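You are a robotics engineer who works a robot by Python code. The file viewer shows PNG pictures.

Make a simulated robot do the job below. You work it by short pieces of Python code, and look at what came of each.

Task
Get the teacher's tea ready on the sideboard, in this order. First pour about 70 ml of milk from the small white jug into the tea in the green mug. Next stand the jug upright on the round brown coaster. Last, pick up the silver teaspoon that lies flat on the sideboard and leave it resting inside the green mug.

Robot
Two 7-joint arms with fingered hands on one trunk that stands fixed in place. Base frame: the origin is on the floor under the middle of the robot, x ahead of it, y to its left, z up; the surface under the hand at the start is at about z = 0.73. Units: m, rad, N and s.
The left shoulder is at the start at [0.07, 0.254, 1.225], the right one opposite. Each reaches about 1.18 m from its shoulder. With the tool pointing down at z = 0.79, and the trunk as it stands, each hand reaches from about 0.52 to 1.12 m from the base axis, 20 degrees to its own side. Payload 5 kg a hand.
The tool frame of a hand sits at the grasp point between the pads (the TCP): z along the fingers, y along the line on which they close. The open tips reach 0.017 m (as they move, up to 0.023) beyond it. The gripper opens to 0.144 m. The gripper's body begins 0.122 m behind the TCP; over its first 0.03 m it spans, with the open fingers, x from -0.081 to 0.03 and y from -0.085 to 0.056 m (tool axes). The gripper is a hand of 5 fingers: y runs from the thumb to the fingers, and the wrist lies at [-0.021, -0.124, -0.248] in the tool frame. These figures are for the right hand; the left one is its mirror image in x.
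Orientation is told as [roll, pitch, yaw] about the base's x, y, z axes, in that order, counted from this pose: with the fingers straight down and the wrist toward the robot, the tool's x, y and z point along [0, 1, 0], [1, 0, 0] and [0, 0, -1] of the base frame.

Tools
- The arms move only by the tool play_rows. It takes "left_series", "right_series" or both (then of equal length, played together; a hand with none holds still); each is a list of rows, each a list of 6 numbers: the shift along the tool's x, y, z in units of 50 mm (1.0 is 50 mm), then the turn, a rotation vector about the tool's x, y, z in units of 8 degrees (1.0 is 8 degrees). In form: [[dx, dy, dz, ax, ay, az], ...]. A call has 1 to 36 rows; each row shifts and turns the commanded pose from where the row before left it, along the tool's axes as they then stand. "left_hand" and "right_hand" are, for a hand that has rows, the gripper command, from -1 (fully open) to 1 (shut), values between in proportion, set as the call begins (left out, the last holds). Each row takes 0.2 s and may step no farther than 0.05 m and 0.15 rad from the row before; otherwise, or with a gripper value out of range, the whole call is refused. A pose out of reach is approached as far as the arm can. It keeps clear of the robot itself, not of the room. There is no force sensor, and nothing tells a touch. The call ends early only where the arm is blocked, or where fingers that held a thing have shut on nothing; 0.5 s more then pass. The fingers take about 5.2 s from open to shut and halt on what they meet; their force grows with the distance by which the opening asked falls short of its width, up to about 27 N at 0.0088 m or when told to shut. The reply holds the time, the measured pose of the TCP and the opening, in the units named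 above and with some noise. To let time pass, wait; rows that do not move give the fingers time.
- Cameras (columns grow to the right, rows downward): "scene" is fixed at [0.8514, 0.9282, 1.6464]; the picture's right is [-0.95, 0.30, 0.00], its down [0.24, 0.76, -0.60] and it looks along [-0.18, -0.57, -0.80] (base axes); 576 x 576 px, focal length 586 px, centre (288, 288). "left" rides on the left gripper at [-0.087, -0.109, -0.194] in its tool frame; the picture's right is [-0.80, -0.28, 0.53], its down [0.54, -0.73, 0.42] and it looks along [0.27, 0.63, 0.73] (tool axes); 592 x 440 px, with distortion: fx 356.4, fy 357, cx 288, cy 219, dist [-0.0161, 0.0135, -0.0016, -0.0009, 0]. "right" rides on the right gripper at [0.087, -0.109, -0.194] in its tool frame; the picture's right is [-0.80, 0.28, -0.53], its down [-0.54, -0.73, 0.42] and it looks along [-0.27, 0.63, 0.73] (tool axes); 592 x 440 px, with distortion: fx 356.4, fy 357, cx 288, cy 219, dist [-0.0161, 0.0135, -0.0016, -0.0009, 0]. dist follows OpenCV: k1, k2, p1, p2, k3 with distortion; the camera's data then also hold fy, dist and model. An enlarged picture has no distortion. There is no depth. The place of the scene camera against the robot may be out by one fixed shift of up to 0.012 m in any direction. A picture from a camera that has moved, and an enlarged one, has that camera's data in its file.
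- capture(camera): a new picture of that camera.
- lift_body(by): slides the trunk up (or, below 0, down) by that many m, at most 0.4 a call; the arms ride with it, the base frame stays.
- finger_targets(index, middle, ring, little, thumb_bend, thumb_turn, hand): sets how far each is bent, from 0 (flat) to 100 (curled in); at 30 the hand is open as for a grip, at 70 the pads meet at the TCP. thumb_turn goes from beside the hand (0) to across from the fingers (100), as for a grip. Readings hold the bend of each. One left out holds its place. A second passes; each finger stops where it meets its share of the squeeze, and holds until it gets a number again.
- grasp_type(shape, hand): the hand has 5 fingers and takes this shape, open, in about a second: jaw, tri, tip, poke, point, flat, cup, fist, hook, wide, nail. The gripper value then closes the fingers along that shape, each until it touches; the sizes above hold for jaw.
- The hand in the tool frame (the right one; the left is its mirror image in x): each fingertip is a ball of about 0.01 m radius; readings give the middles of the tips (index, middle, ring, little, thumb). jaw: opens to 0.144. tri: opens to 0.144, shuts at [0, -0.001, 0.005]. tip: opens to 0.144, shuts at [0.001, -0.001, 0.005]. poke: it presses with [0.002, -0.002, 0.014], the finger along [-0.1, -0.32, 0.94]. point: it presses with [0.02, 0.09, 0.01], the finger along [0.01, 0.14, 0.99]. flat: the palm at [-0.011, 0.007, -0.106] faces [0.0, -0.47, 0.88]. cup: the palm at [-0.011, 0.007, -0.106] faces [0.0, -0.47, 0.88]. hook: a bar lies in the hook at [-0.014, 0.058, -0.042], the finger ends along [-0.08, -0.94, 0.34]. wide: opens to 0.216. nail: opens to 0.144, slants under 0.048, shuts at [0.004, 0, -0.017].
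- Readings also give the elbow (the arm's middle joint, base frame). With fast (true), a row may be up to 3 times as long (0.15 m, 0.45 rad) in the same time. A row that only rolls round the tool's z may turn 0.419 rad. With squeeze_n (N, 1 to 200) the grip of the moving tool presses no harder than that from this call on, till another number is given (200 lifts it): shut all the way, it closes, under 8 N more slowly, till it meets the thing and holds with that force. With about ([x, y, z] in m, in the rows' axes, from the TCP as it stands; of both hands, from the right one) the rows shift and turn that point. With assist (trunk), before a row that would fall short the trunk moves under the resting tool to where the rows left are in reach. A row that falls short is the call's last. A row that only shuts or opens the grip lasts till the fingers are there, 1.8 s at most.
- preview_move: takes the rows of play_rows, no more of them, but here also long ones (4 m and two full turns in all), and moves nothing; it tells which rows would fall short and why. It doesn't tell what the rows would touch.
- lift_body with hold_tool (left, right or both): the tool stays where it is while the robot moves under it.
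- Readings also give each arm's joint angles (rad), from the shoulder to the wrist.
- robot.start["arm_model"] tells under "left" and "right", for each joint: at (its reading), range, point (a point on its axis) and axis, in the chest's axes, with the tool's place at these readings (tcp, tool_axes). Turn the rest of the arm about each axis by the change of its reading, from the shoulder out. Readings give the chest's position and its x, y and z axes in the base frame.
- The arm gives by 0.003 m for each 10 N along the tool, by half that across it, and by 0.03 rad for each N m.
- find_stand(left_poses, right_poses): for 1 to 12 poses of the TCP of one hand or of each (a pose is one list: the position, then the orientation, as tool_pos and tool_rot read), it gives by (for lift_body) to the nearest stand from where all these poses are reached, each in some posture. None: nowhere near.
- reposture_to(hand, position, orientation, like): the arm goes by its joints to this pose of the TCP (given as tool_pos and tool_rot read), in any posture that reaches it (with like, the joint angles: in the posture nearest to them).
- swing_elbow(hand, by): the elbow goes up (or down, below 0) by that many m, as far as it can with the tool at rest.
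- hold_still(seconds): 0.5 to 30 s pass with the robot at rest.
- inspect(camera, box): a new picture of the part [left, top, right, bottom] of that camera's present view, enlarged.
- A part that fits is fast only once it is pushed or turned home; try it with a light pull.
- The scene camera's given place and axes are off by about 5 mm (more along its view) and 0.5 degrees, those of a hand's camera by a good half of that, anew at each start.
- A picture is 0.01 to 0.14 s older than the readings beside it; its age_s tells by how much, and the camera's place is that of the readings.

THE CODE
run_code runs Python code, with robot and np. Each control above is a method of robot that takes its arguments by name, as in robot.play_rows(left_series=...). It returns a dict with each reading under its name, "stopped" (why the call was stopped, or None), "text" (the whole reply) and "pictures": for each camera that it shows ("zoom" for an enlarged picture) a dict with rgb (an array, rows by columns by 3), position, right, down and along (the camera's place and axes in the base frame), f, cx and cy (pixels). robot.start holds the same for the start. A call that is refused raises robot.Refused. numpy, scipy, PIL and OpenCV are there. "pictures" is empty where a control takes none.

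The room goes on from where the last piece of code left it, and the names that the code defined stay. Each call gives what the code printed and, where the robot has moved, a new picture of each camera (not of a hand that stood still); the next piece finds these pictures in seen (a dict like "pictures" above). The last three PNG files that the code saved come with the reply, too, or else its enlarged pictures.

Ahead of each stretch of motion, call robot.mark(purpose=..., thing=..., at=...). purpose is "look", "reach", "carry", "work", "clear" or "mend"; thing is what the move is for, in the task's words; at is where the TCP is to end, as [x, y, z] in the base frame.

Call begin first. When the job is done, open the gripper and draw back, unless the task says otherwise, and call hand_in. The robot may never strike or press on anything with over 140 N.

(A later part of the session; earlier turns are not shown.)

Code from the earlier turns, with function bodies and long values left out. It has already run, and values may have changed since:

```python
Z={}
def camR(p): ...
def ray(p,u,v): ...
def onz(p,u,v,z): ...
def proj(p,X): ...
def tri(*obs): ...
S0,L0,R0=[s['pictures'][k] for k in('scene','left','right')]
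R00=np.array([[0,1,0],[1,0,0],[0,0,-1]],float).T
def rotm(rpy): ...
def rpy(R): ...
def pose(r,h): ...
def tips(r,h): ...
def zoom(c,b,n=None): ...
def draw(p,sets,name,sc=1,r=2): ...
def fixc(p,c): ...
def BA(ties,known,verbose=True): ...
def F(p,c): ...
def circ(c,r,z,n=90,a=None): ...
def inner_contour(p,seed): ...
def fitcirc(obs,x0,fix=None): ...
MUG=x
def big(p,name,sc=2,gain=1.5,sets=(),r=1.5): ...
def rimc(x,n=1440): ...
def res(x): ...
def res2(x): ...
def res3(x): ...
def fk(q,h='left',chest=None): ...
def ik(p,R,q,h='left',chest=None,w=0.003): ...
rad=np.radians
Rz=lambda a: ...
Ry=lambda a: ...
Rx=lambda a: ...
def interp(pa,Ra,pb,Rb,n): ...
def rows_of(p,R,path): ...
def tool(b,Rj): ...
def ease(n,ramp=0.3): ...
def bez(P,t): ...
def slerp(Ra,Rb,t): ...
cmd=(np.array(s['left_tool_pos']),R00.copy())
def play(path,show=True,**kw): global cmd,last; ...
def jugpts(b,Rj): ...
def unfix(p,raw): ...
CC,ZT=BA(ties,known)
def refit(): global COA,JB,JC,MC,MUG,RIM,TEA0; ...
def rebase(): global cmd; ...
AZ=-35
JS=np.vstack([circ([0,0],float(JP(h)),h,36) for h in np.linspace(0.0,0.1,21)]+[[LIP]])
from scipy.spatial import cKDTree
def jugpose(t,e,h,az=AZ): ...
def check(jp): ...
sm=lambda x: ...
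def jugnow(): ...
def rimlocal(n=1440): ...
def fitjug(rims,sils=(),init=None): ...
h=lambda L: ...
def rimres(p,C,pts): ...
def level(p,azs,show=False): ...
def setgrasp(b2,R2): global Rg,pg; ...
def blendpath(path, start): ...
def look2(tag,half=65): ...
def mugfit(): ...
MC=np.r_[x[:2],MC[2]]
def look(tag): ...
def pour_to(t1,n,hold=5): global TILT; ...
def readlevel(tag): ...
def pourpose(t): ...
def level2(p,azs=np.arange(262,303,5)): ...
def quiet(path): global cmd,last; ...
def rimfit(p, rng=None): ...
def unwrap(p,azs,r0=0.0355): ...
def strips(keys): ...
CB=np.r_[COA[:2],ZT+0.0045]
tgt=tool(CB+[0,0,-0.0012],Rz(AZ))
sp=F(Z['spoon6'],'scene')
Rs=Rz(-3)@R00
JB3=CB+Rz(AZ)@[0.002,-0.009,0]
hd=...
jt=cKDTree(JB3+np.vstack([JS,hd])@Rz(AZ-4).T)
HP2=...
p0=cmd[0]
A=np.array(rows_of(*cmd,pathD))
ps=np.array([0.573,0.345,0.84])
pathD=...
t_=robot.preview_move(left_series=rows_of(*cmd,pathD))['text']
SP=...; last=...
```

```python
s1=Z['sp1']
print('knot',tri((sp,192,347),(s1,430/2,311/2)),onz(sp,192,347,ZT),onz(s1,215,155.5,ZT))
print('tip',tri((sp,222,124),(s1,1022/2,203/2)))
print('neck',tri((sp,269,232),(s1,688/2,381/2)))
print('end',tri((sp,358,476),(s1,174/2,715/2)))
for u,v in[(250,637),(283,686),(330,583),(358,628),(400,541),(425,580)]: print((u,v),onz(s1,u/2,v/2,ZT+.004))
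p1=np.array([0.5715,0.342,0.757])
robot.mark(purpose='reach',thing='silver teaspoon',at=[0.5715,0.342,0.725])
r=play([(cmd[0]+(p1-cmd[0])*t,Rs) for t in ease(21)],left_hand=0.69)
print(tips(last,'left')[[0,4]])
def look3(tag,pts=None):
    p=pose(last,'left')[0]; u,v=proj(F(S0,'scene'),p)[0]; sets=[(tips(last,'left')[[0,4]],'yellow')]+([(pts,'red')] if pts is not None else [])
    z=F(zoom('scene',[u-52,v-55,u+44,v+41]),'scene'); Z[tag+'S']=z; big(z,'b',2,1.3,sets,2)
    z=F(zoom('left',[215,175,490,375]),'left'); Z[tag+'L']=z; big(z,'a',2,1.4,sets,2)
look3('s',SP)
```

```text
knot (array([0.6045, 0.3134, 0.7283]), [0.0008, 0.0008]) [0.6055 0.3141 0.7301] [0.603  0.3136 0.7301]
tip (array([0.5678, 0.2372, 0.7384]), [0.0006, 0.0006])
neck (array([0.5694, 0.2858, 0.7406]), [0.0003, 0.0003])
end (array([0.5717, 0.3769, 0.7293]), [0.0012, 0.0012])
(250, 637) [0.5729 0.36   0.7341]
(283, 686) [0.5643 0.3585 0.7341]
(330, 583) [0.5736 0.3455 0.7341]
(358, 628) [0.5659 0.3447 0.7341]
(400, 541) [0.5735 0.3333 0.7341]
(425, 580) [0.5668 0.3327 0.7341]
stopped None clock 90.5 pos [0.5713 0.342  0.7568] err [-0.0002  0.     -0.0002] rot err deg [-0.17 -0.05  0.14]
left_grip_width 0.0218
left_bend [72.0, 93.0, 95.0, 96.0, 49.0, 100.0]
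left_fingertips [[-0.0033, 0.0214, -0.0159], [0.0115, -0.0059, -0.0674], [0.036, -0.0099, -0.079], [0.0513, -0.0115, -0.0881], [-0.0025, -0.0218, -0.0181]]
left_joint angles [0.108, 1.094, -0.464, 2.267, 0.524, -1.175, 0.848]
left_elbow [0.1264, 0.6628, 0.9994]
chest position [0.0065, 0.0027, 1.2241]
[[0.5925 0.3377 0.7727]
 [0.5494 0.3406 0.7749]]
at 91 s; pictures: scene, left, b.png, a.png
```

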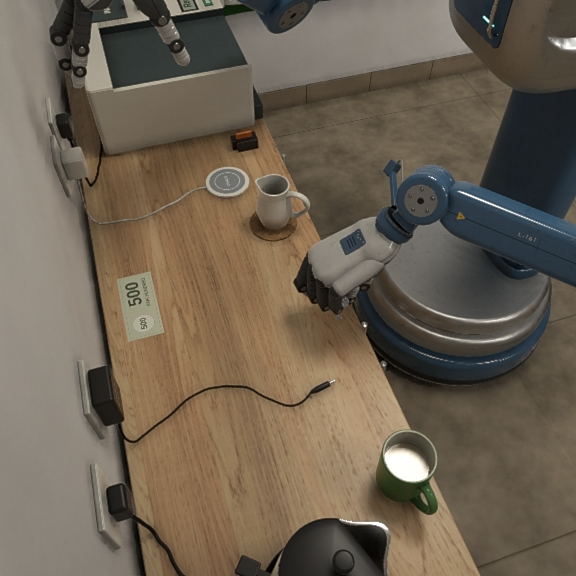

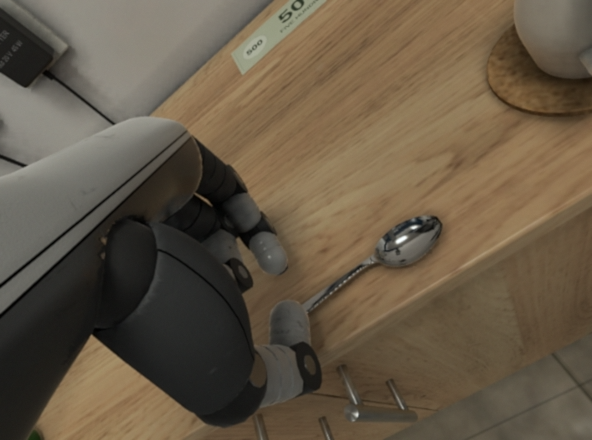

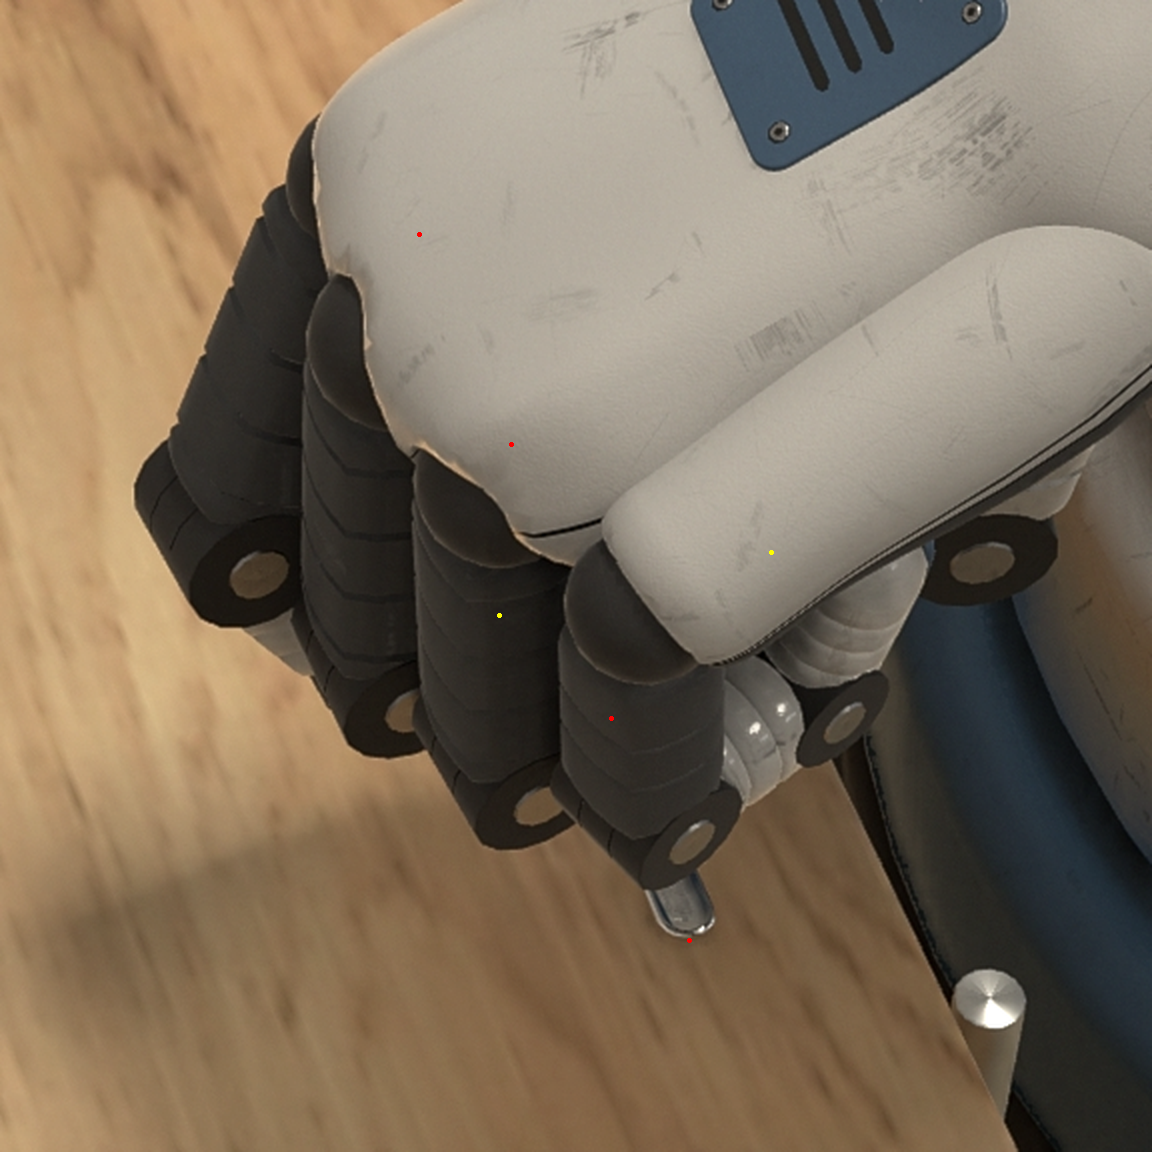

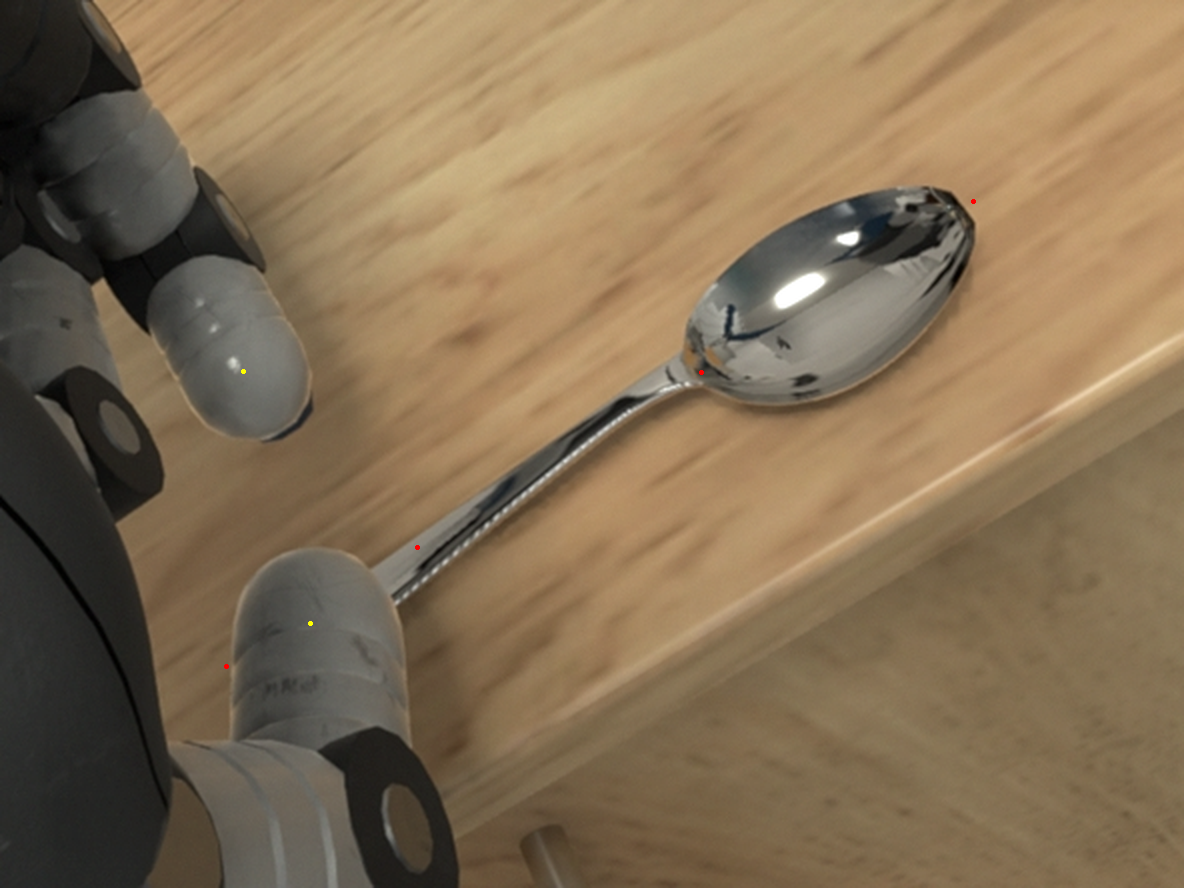

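```python
p2=np.array([0.5705,0.3455,0.7245])
robot.mark(purpose='reach',thing='silver teaspoon',at=[float(v) for v in p2])
r=play([(cmd[0]+(p2-cmd[0])*t,Rs) for t in [0.12,0.34,0.58,0.77,0.89,0.96,1.0]])
print(tips(last,'left')[[0,4]])
z=F(zoom('left',[225,215,385,345]),'left'); Z['tL']=z; big(z,'a',2,1.4)
```

```text
stopped None clock 92.9 pos [0.5709 0.3473 0.7243] err [ 0.0004  0.0018 -0.0002] rot err deg [-0.18 -0.16  0.13]
left_grip_width 0.0221
left_bend [72.0, 93.0, 95.0, 96.0, 49.0, 100.0]
left_fingertips [[-0.0033, 0.0214, -0.0159], [0.0115, -0.0059, -0.0674], [0.036, -0.0099, -0.079], [0.0513, -0.0115, -0.0881], [-0.0025, -0.0218, -0.0181]]
left_joint angles [0.068, 1.075, -0.48, 2.222, 0.473, -1.117, 0.843]
left_elbow [0.1158, 0.6603, 0.9926]
chest position [0.0063, 0.0026, 1.2242]
[[0.5921 0.343  0.7403]
 [0.549  0.3459 0.7423]]
at 93 s; pictures: scene, left, a.png
```

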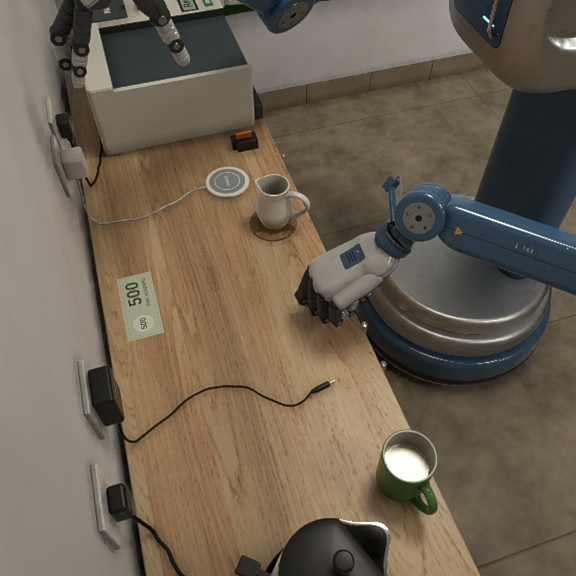

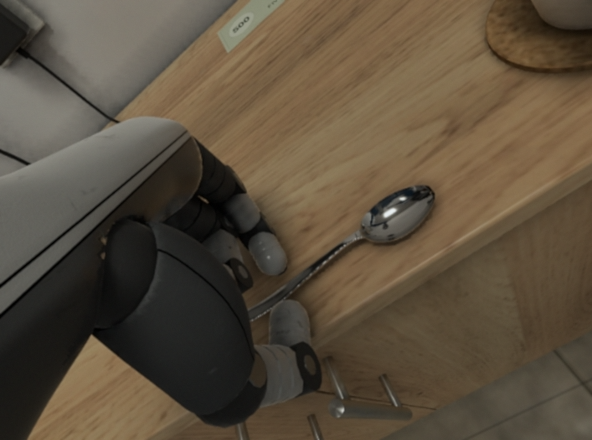

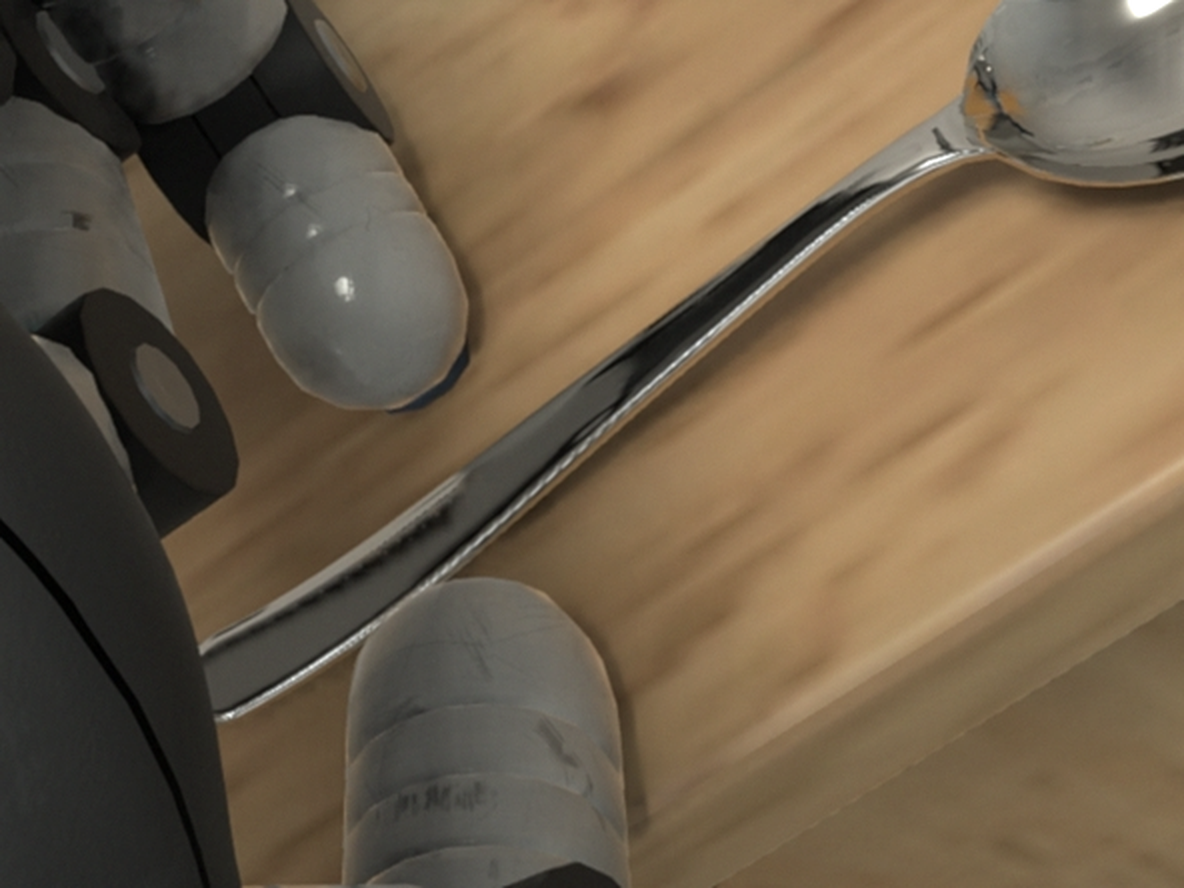

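```python
r=play([(cmd[0]+[0,-0.0005,-0.0025],Rs)])
print(tips(last,'left')[[0,4]])
z=F(zoom('left',[225,215,385,345]),'left'); Z['uL']=z; big(z,'a',2,1.4)
```

```text
stopped None clock 93.6 pos [0.5714 0.3459 0.7231] err [0.0009 0.0009 0.0011] rot err deg [-0.18 -0.16  0.19]
left_grip_width 0.023
left_bend [72.0, 93.0, 95.0, 96.0, 49.0, 100.0]
left_fingertips [[-0.0042, 0.021, -0.0179], [0.0115, -0.0059, -0.0674], [0.036, -0.0099, -0.079], [0.0513, -0.0115, -0.0881], [-0.0025, -0.0218, -0.0181]]
left_joint angles [0.068, 1.073, -0.48, 2.22, 0.469, -1.115, 0.843]
left_elbow [0.1162, 0.6568, 0.9899]
chest position [0.0061, 0.0027, 1.2242]
[[0.5921 0.3407 0.7411]
 [0.5495 0.3445 0.7411]]
at 94 s; pictures: scene, a.png
```

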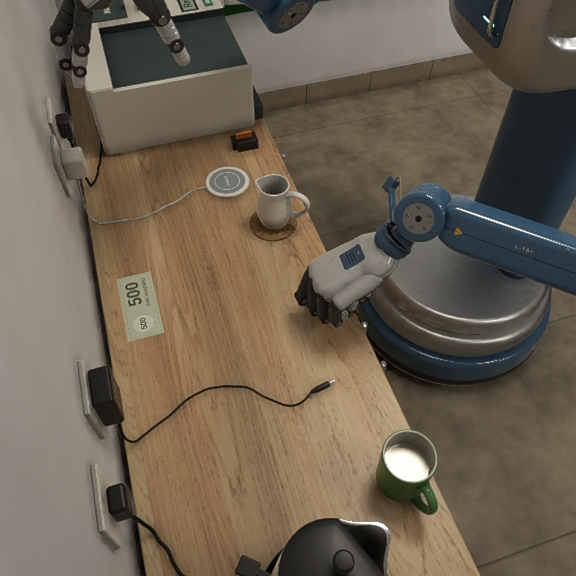

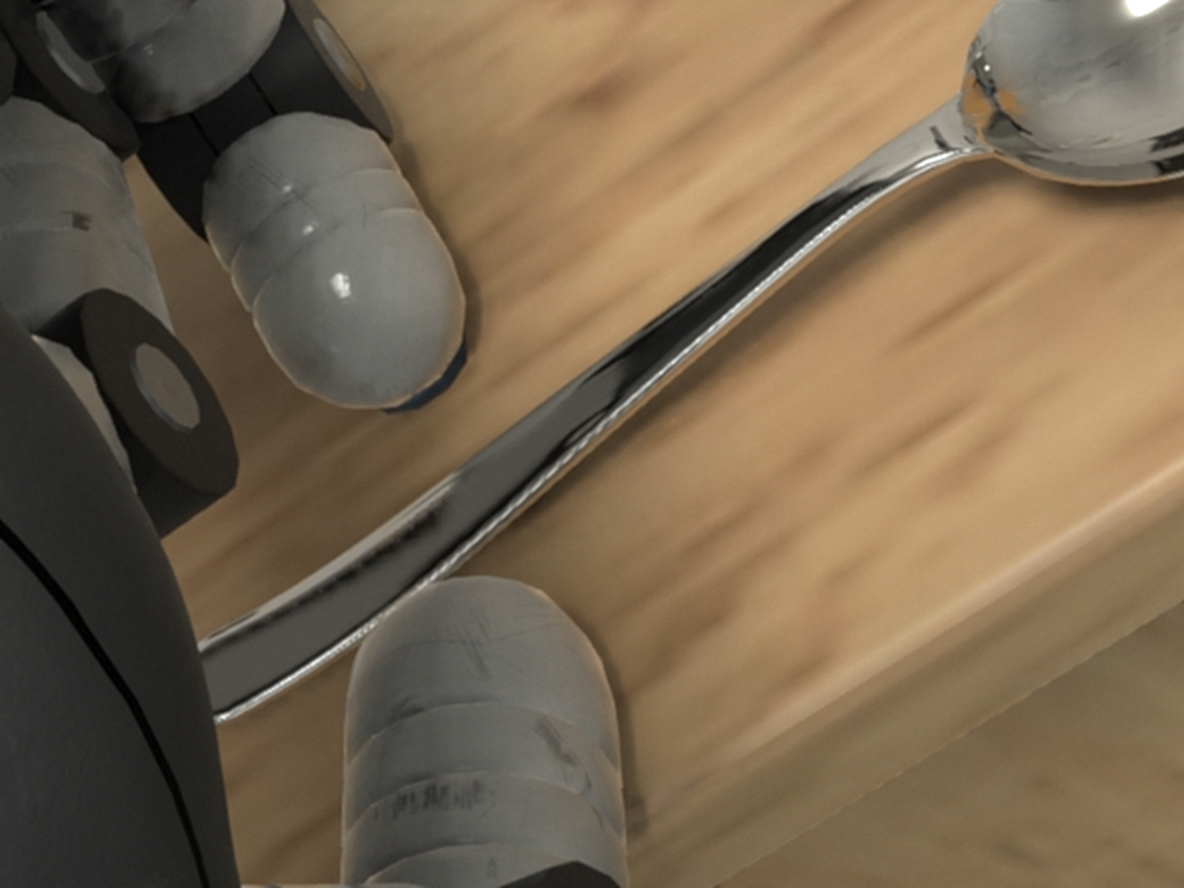

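```python
r=play([cmd],left_hand=1,squeeze_n=5)
print(tips(last,'left')[[0,4]])
z=F(zoom('left',[225,175,450,345]),'left'); Z['vL']=z; big(z,'a',2,1.4)
```

```text
stopped None clock 95.6 pos [0.5733 0.346  0.7236] err [0.0028 0.001  0.0016] rot err deg [-0.06  0.    0.19]
left_grip_width 0.0033
left_bend [75.0, 97.0, 99.0, 100.0, 55.0, 100.0]
left_fingertips [[-0.0049, 0.0099, -0.0173], [0.0121, -0.0065, -0.0764], [0.0345, -0.0096, -0.0859], [0.0513, -0.01, -0.0937], [-0.0031, -0.0119, -0.019]]
left_joint angles [0.07, 1.072, -0.48, 2.218, 0.473, -1.117, 0.841]
left_elbow [0.1201, 0.6556, 0.99]
chest position [0.0062, 0.0025, 1.2241]
[[0.5829 0.3406 0.7409]
 [0.5613 0.3435 0.7426]]
at 96 s; pictures: scene, left, a.png
```

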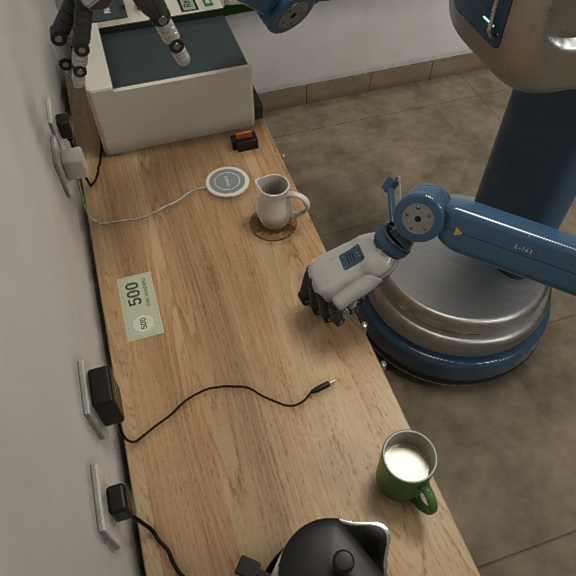

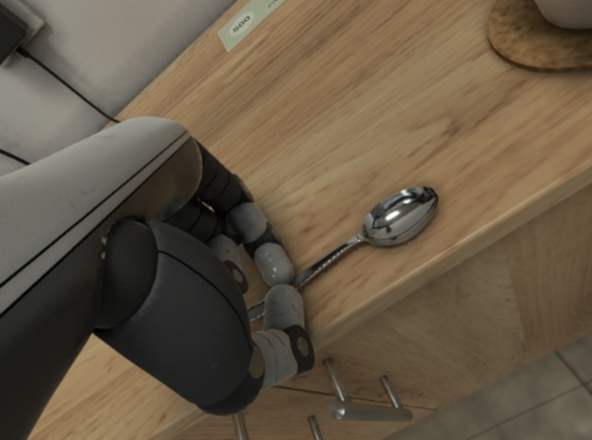

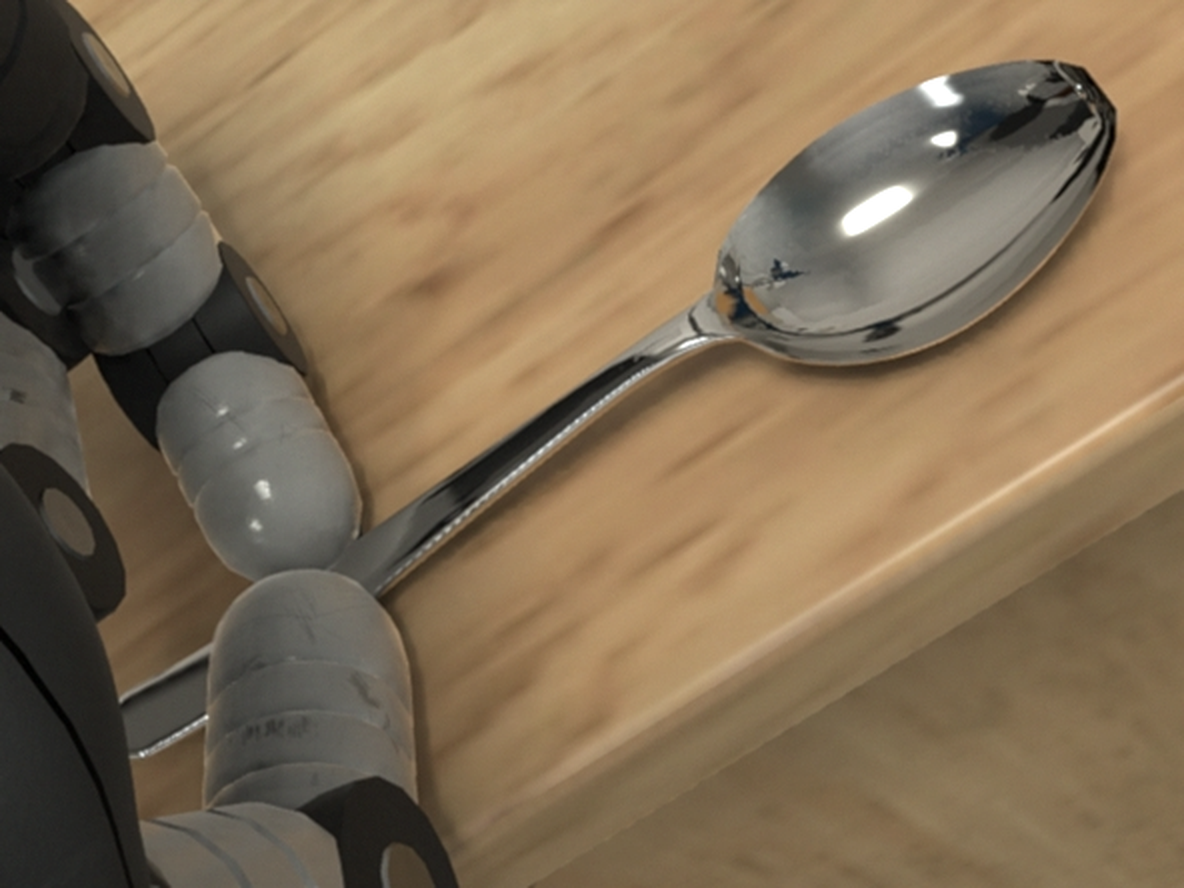

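```python
robot.mark(purpose='carry',thing='silver teaspoon into the green mug',at=[0.59,0.70,0.84])
r=play([(cmd[0]+[0,0,dz],Rs) for dz in (0,0.004,0.012,0.020,0.028)])
print(tips(last,'left')[[0,4]])
z=F(zoom('left',[225,175,450,345]),'left'); Z['wL']=z; big(z,'a',2,1.4)
```

```text
stopped None clock 97.1 pos [0.5713 0.3467 0.7487] err [ 0.0008  0.0017 -0.0013] rot err deg [ 0.05 -0.06  0.02]
left_grip_width 0.0003
left_bend [75.0, 100.0, 100.0, 100.0, 56.0, 100.0]
left_fingertips [[-0.0045, 0.0092, -0.0165], [0.0124, -0.0037, -0.0811], [0.0356, -0.0081, -0.0913], [0.0519, -0.0083, -0.0977], [-0.0044, -0.0112, -0.0182]]
left_joint angles [0.091, 1.096, -0.461, 2.257, 0.513, -1.155, 0.845]
left_elbow [0.1218, 0.6657, 1.0027]
chest position [0.0065, 0.0027, 1.2241]
[[0.5802 0.3417 0.7652]
 [0.5599 0.3429 0.7669]]
at 97 s; pictures: scene, left, a.png
```

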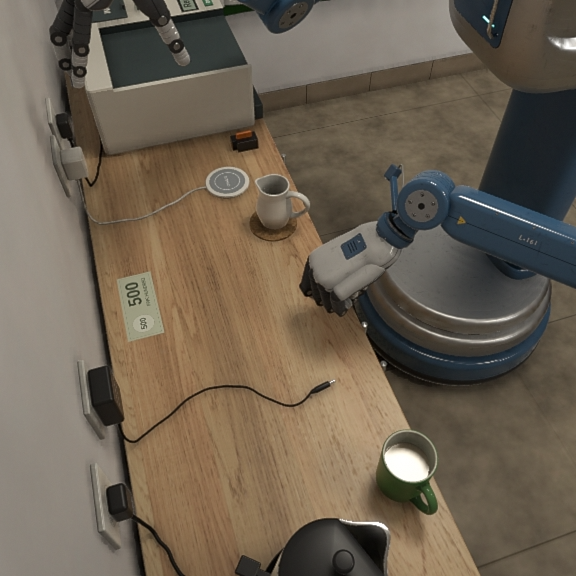

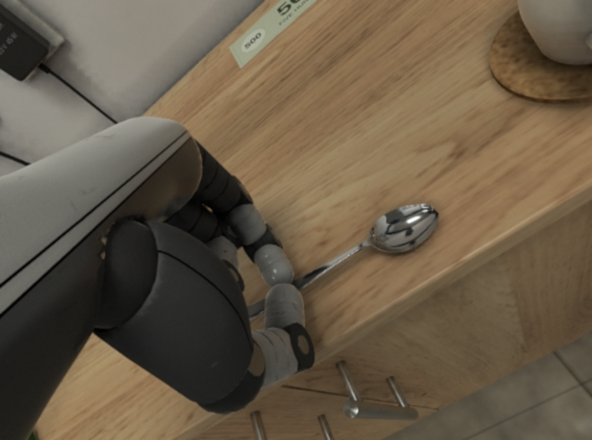

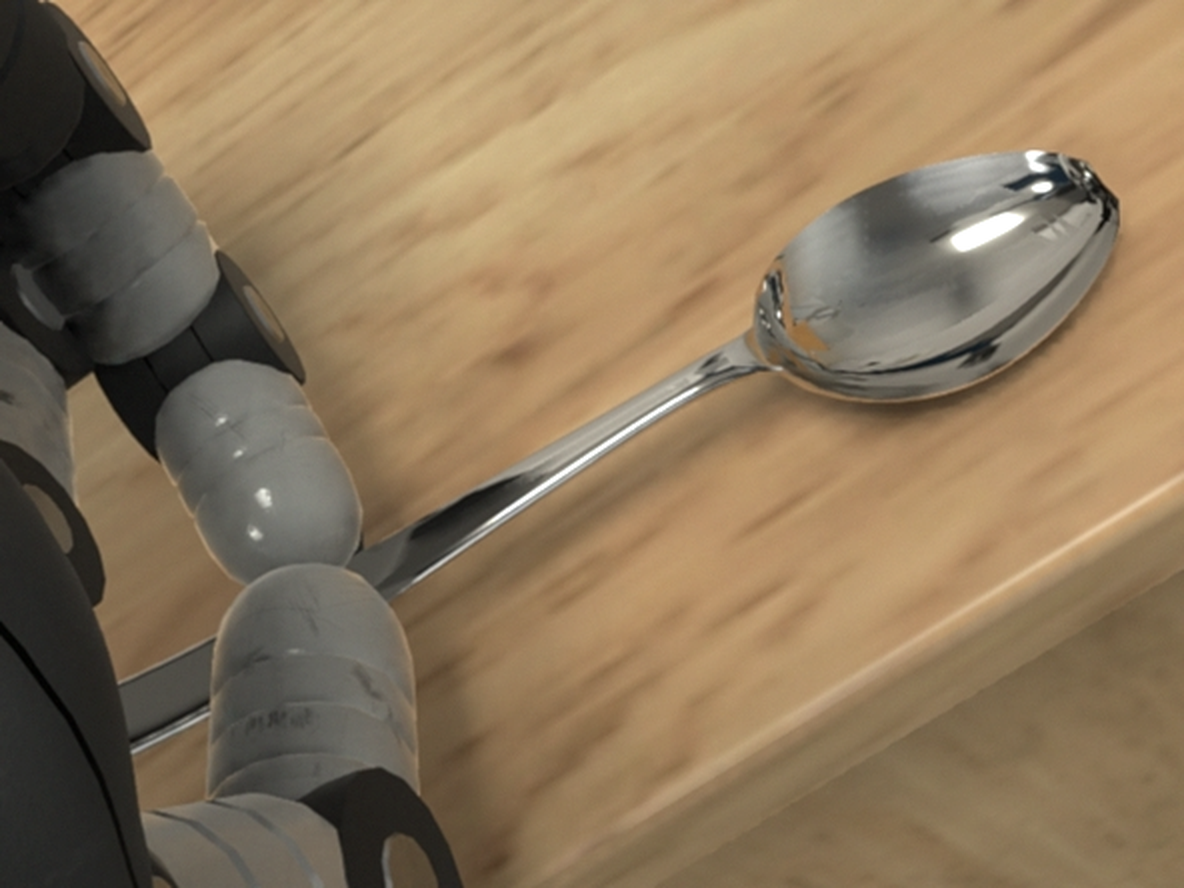

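```python
def intool(z,u,v,y=-0.001):
    p,R=pose(last,'left'); o,d=ray(z,u,v); o=R.T@(o-p); d=R.T@d; return o+d*(y-o[1])/d[1]
for y in(-0.001,-0.004,0.002):
    t_=intool(Z['wL'],1100/2,180/2,y); n_=intool(Z['wL'],735/2,357/2,y); print(y,t_,n_,'tip z',(pose(last,'left')[0]+pose(last,'left')[1]@t_)[2]-ZT, np.linalg.norm(t_-[-0.0045,-0.001,-0.0095]))
PIN=np.array([-0.0045,-0.001,-0.0095]); pin0=cmd[0]+Rs@PIN
ROLL=56
pinE=MC+[0,0.022,0.135]
def sp_pose(pin,roll): 
    R=Rz(-3)@Rx(roll)@R00; return pin-R@PIN,R
pathE=[]
from scipy.interpolate import PchipInterpolator
kt_=[0,.17,.34,.5,.72,1]
K=np.array([np.r_[pin0,0],[.577,.347,ZT+.058,17],[.592,.365,ZT+.088,34],[.61,.42,ZT+.135,48],[.61,.57,ZT+.222,55.5],np.r_[pinE,ROLL]])
f=PchipInterpolator(kt_,K)
for t in ease(26,0.2):
    k=f(t); pathE.append(sp_pose(k[:3],k[3])); print(k.round(3), round(k[2]-ZT-0.105*np.sin(rad(k[3]+16))+.003,3))
A=np.array(rows_of(*cmd,pathE)); print(np.linalg.norm(A[:,:3],axis=1).max(),np.linalg.norm(A[:,3:],axis=1).max()*8/57.3)
print(robot.preview_move(left_series=rows_of(*cmd,pathE+[sp_pose(MC+[0,.025,.01],ROLL)]))['text'])
```

```text
-0.001 [-0.1046 -0.001  -0.0018] [-0.0613 -0.001  -0.0097] tip z 0.020311117326617723 0.10035305346751544
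-0.004 [-0.1041 -0.004  -0.0071] [-0.062  -0.004  -0.0148] tip z 0.025601233062128692 0.09967434594141118
0.002 [-0.105   0.002   0.0035] [-0.0605  0.002  -0.0046] tip z 0.015021001591106864 0.10139495942497109
[0.569 0.341 0.761 0.676] 0.003
[0.57  0.341 0.764 2.644] 0.003
[0.571 0.342 0.769 5.726] 0.003
[0.573 0.343 0.776 9.641] 0.003
[ 0.575  0.345  0.783 14.037] 0.003
[ 0.578  0.348  0.791 18.54 ] 0.004
[ 0.581  0.351  0.798 23.12 ] 0.005
[ 0.586  0.356  0.805 27.69 ] 0.006
[ 0.59   0.362  0.814 32.122] 0.009
[ 0.595  0.37   0.824 36.427] 0.014
[ 0.602  0.383  0.836 40.904] 0.021
[ 0.607  0.4    0.85  44.985] 0.031
[ 0.61   0.42   0.865 48.   ] 0.044
[ 0.61   0.445  0.884 50.215] 0.06
[ 0.61   0.476  0.906 52.237] 0.082
[ 0.61   0.511  0.928 53.902] 0.102
[ 0.61   0.544  0.945 55.048] 0.119
[ 0.61   0.573  0.952 55.517] 0.126
[ 0.609  0.598  0.955 55.66 ] 0.128
[ 0.607  0.622  0.956 55.779] 0.13
[ 0.604  0.644  0.958 55.873] 0.131
[ 0.6    0.665  0.959 55.94 ] 0.132
[ 0.596  0.683  0.96  55.979] 0.133
[ 0.593  0.695  0.96  55.995] 0.133
[ 0.591  0.703  0.96  56.   ] 0.133
[ 0.59   0.705  0.96  56.   ] 0.133
0.8208095536954566 0.07992671927737754
every row is in reach
left fingertips at the last pose, as now bent (base frame): [[0.599, 0.702, 0.839], [0.584, 0.659, 0.888], [0.58, 0.664, 0.914], [0.58, 0.667, 0.931], [0.579, 0.703, 0.84]]
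at 97 s; pictures: scene
```

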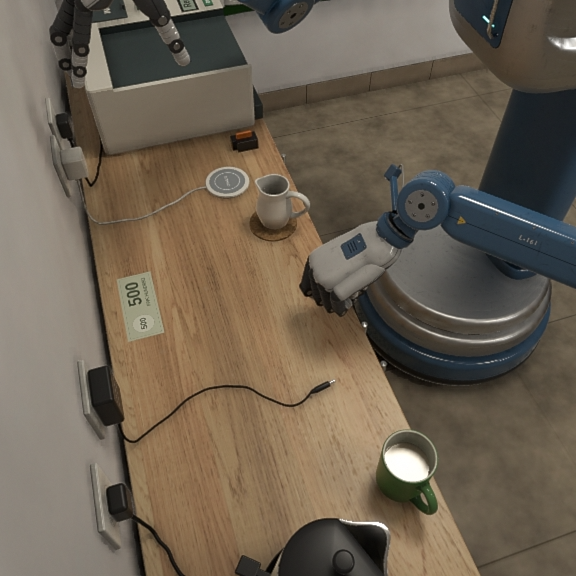

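```python
ROLL=60
K=np.array([np.r_[pin0,0],[.577,.347,ZT+.058,17],[.592,.368,ZT+.089,34],[.61,.43,ZT+.138,49],[.61,.57,ZT+.222,59],np.r_[pinE,ROLL]])
f=PchipInterpolator(kt_,K); pathE=[sp_pose(f(t)[:3],f(t)[3]) for t in ease(26,0.2)]
t_=robot.preview_move(left_series=rows_of(*cmd,pathE+[sp_pose(MC+[0,.025,.01],ROLL+8)]))['text']; print(t_)
if t_.startswith('every row'):
    robot.mark(purpose='carry',thing='silver teaspoon into the green mug',at=[0.59,0.71,0.84])
    r=play(pathE)
    sets=[(tips(last,'left')[[0,4]],'yellow'),(circ(MC,MUG[2],MC[2]),'cyan')]
    z=F(zoom('scene',[360,385,500,525]),'scene'); Z['xS']=z; big(z,'b',2,1.3,sets)
    z=F(zoom('left',[225,175,545,415]),'left'); Z['xL']=z; big(z,'a',2,1.4,sets)
```

```text
every row is in reach
left fingertips at the last pose, as now bent (base frame): [[0.599, 0.701, 0.837], [0.584, 0.648, 0.877], [0.58, 0.648, 0.903], [0.58, 0.648, 0.92], [0.579, 0.701, 0.839]]
stopped None clock 103.3 pos [0.5922 0.7173 0.9576] err [ 0.0007  0.0014 -0.0015] rot err deg [-0.24  0.01  0.31]
left_grip_width 0.0001
left_bend [75.0, 100.0, 100.0, 100.0, 56.0, 100.0]
left_fingertips [[-0.0045, 0.0092, -0.0162], [0.0124, -0.0037, -0.0811], [0.0356, -0.0081, -0.0913], [0.0519, -0.0083, -0.0977], [-0.0044, -0.0112, -0.0182]]
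left_joint angles [0.377, 1.621, -0.703, 2.185, 0.204, -1.318, 0.552]
left_elbow [0.0945, 0.7216, 1.2373]
chest position [0.0062, 0.0037, 1.2231]
at 103 s; pictures: scene, left, b.png, a.png
```

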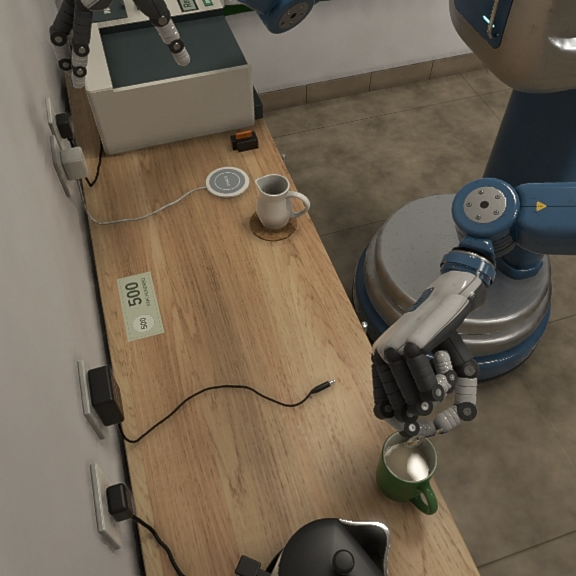

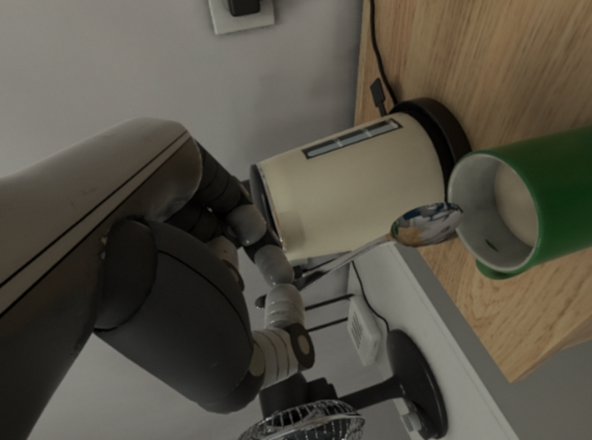

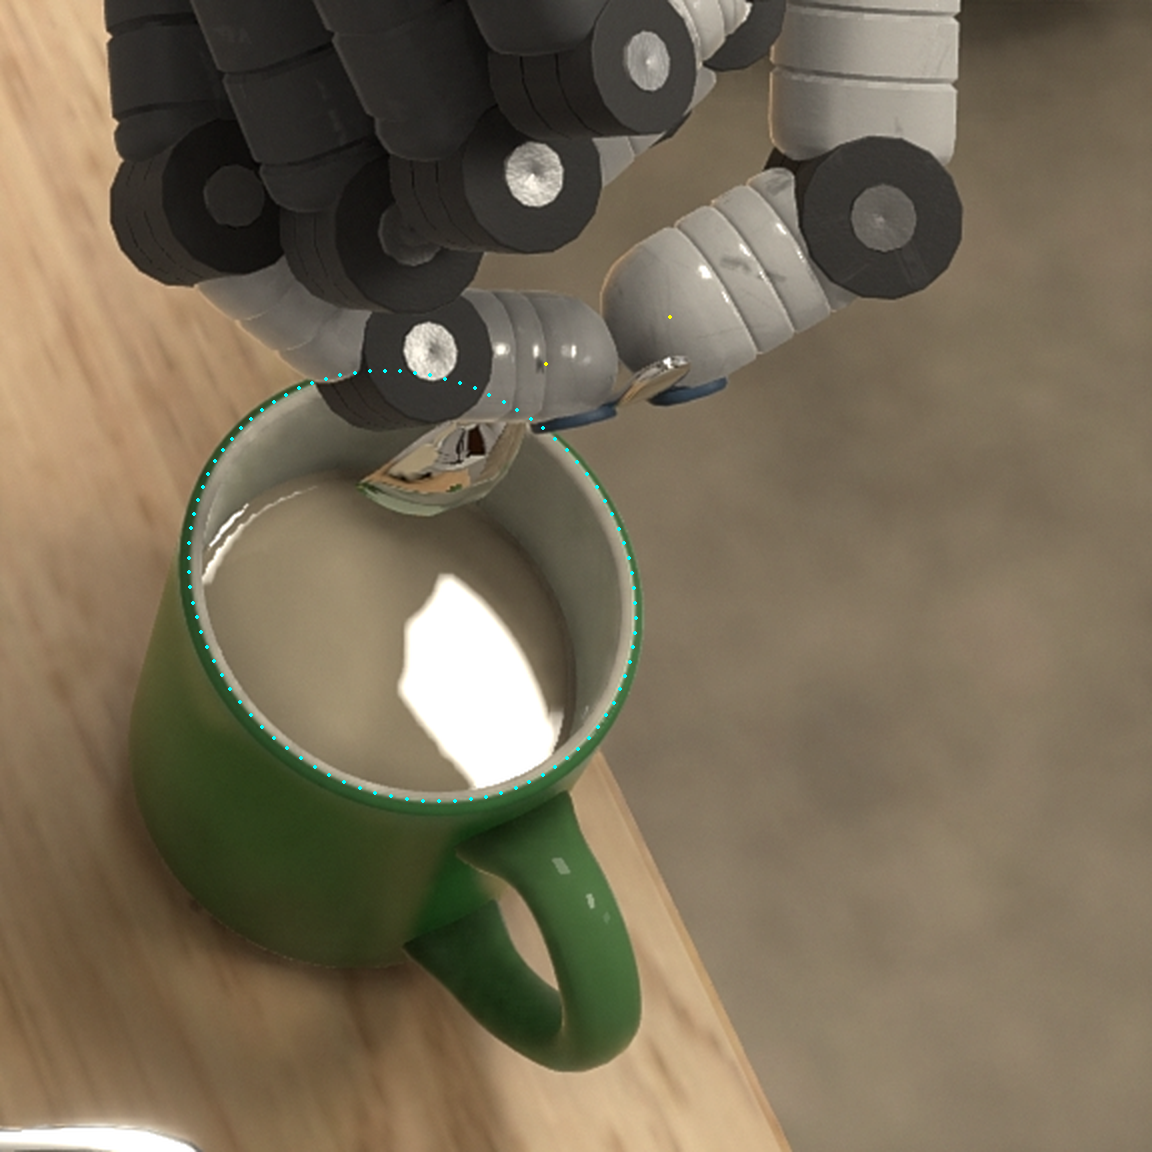

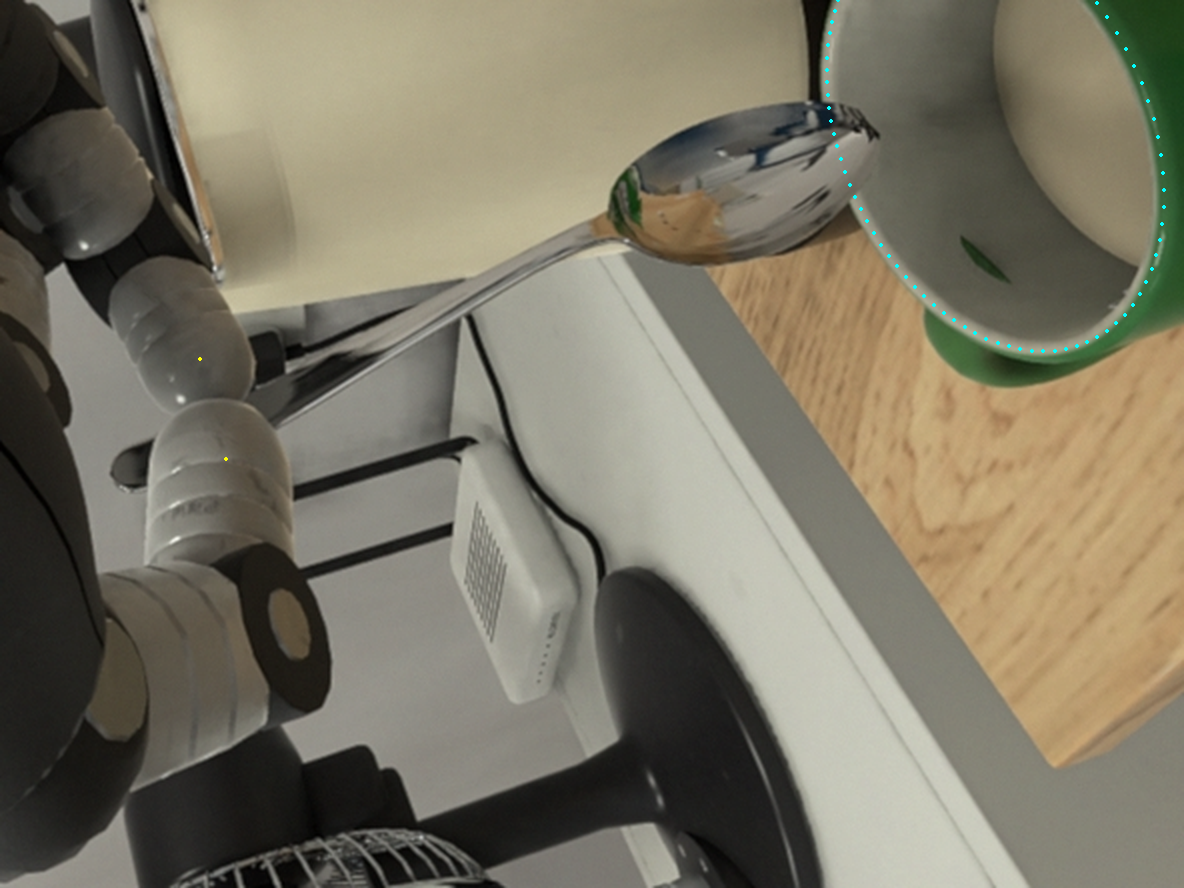

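```python
xS,xL=Z['xS'],Z['xL']
E,e=tri((xS,668/2,368/2),(xL,113/2,472/2)); print('end',E,e)
print('bowl edge',tri((xS,360/2,487/2),(xL,712/2,120/2)))
print('bowl mid',tri((xS,440/2,447/2),(xL,738/2,186/2)))
def onray(z,u,v,P,L):
    o,d=ray(z,u,v); t=(P-o)@d; h2=L*L-np.sum((o+t*d-P)**2); return [o+(t+sg*np.sqrt(max(h2,0)))*d for sg in(-1,1)],np.sqrt(np.sum((o+t*d-P)**2))
print('tip',onray(xL,874/2,128/2,E,0.140)); print('neck',onray(xL,595/2,228/2,E,0.0917))
p,R=pose(last,'left'); print('pinch',p+R@PIN,'MC',MC)
o,d=ray(xL,874/2,128/2)
for t in np.arange(.17,.215,.005):
    P=o+t*d; print(P, proj(xS,P)[0]*2, np.linalg.norm(P-E).round(4))
```

```text
end [0.5914 0.713  0.9812] [0.0001, 0.0001]
bowl edge (array([0.6045, 0.6788, 0.8665]), [0.0001, 0.0001])
bowl mid (array([0.5898, 0.6782, 0.8705]), [0.0006, 0.0006])
tip ([array([0.5437, 0.6105, 0.8986]), array([0.5895, 0.6734, 0.8469])], np.float64(0.13198294478074013))
neck ([array([0.5829, 0.6697, 0.9008]), array([0.5902, 0.6802, 0.8955])], np.float64(0.09143710474441136))
pinch [0.5907 0.7069 0.9585] MC [0.5899 0.6835 0.8249]
[0.5552 0.6263 0.8856] [512.3957  79.0821] 0.134
[0.5577 0.6297 0.8829] [505.0733 107.4542] 0.1332
[0.5601 0.633  0.8801] [497.748  135.8376] 0.1326
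[0.5626 0.6364 0.8773] [490.4198 164.2322] 0.1322
[0.565  0.6398 0.8745] [483.0887 192.638 ] 0.132
[0.5675 0.6431 0.8718] [475.7547 221.0552] 0.132
[0.5699 0.6465 0.869 ] [468.4178 249.4836] 0.1322
[0.5724 0.6499 0.8662] [461.078  277.9233] 0.1325
[0.5748 0.6532 0.8635] [453.7352 306.3743] 0.133
at 103 s; pictures: none, as the robot has not moved
```

```python
TIP=R.T@(np.array([0.5897,0.673,0.847])-p); END=R.T@(E-p); print(TIP,END)
tip0=cmd[0]+cmd[1]@TIP; tip1=np.array([MC[0]-0.001,MC[1]-0.017,ZT+0.0075])
pathF=[]
for t in ease(14,0.35):
    RR=Rz(-3)@Rx(60-10.5*t)@R00; pathF.append((tip0+(tip1-tip0)*t-RR@TIP,RR))
P,RR=pathF[-1]; print('tips',P+np.array(last['left_fingertips'])[[0,4]]@RR.T,'cam',P+RR@[-.087,-.109,-.194])
t_=robot.preview_move(left_series=rows_of(*cmd,pathF+[(P+[-0.02,-0.09,0.12],RR)]))['text']; print(t_)
if t_.startswith('every row'):
    robot.mark(purpose='carry',thing='silver teaspoon into the green mug',at=[float(v) for v in P])
    r=play(pathF); p,R=pose(last,'left')
    sets=[(np.array([p+R@TIP,p+R@END]),'red'),(circ(MC,MUG[2],MC[2]),'cyan')]
    z=F(zoom('scene',[350,395,470,515]),'scene'); Z['yS']=z; big(z,'b',2,1.3,sets,2)
    z=F(zoom('left',[225,175,545,415]),'left'); Z['yL']=z; big(z,'a',2,1.4,sets,2)
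```

```text
[-0.1179 -0.0004  0.0174] [ 0.0182 -0.0006 -0.0156]
tips [[0.6011 0.714  0.8456]
 [0.5806 0.7136 0.847 ]] cam [0.4731 0.5317 0.8983]
every row is in reach
left fingertips at the last pose, as now bent (base frame): [[0.58, 0.623, 0.965], [0.565, 0.586, 1.02], [0.562, 0.594, 1.045], [0.562, 0.599, 1.061], [0.56, 0.623, 0.967]]
stopped None clock 106.3 pos [0.592  0.7301 0.8408] err [-0.0007  0.0004  0.0023] rot err deg [-0.17 -0.05  0.25]
left_grip_width 0.0001
left_bend [75.0, 100.0, 100.0, 100.0, 56.0, 100.0]
left_fingertips [[-0.0045, 0.0092, -0.0162], [0.0124, -0.0037, -0.0811], [0.0356, -0.0081, -0.0913], [0.0519, -0.0083, -0.0977], [-0.0031, -0.0115, -0.018]]
left_joint angles [0.293, 1.578, -0.782, 2.046, 0.178, -1.1, 0.728]
left_elbow [0.0999, 0.7238, 1.2085]
chest position [0.0062, 0.0038, 1.2231]
at 106 s; pictures: scene, left, b.png, a.png
```

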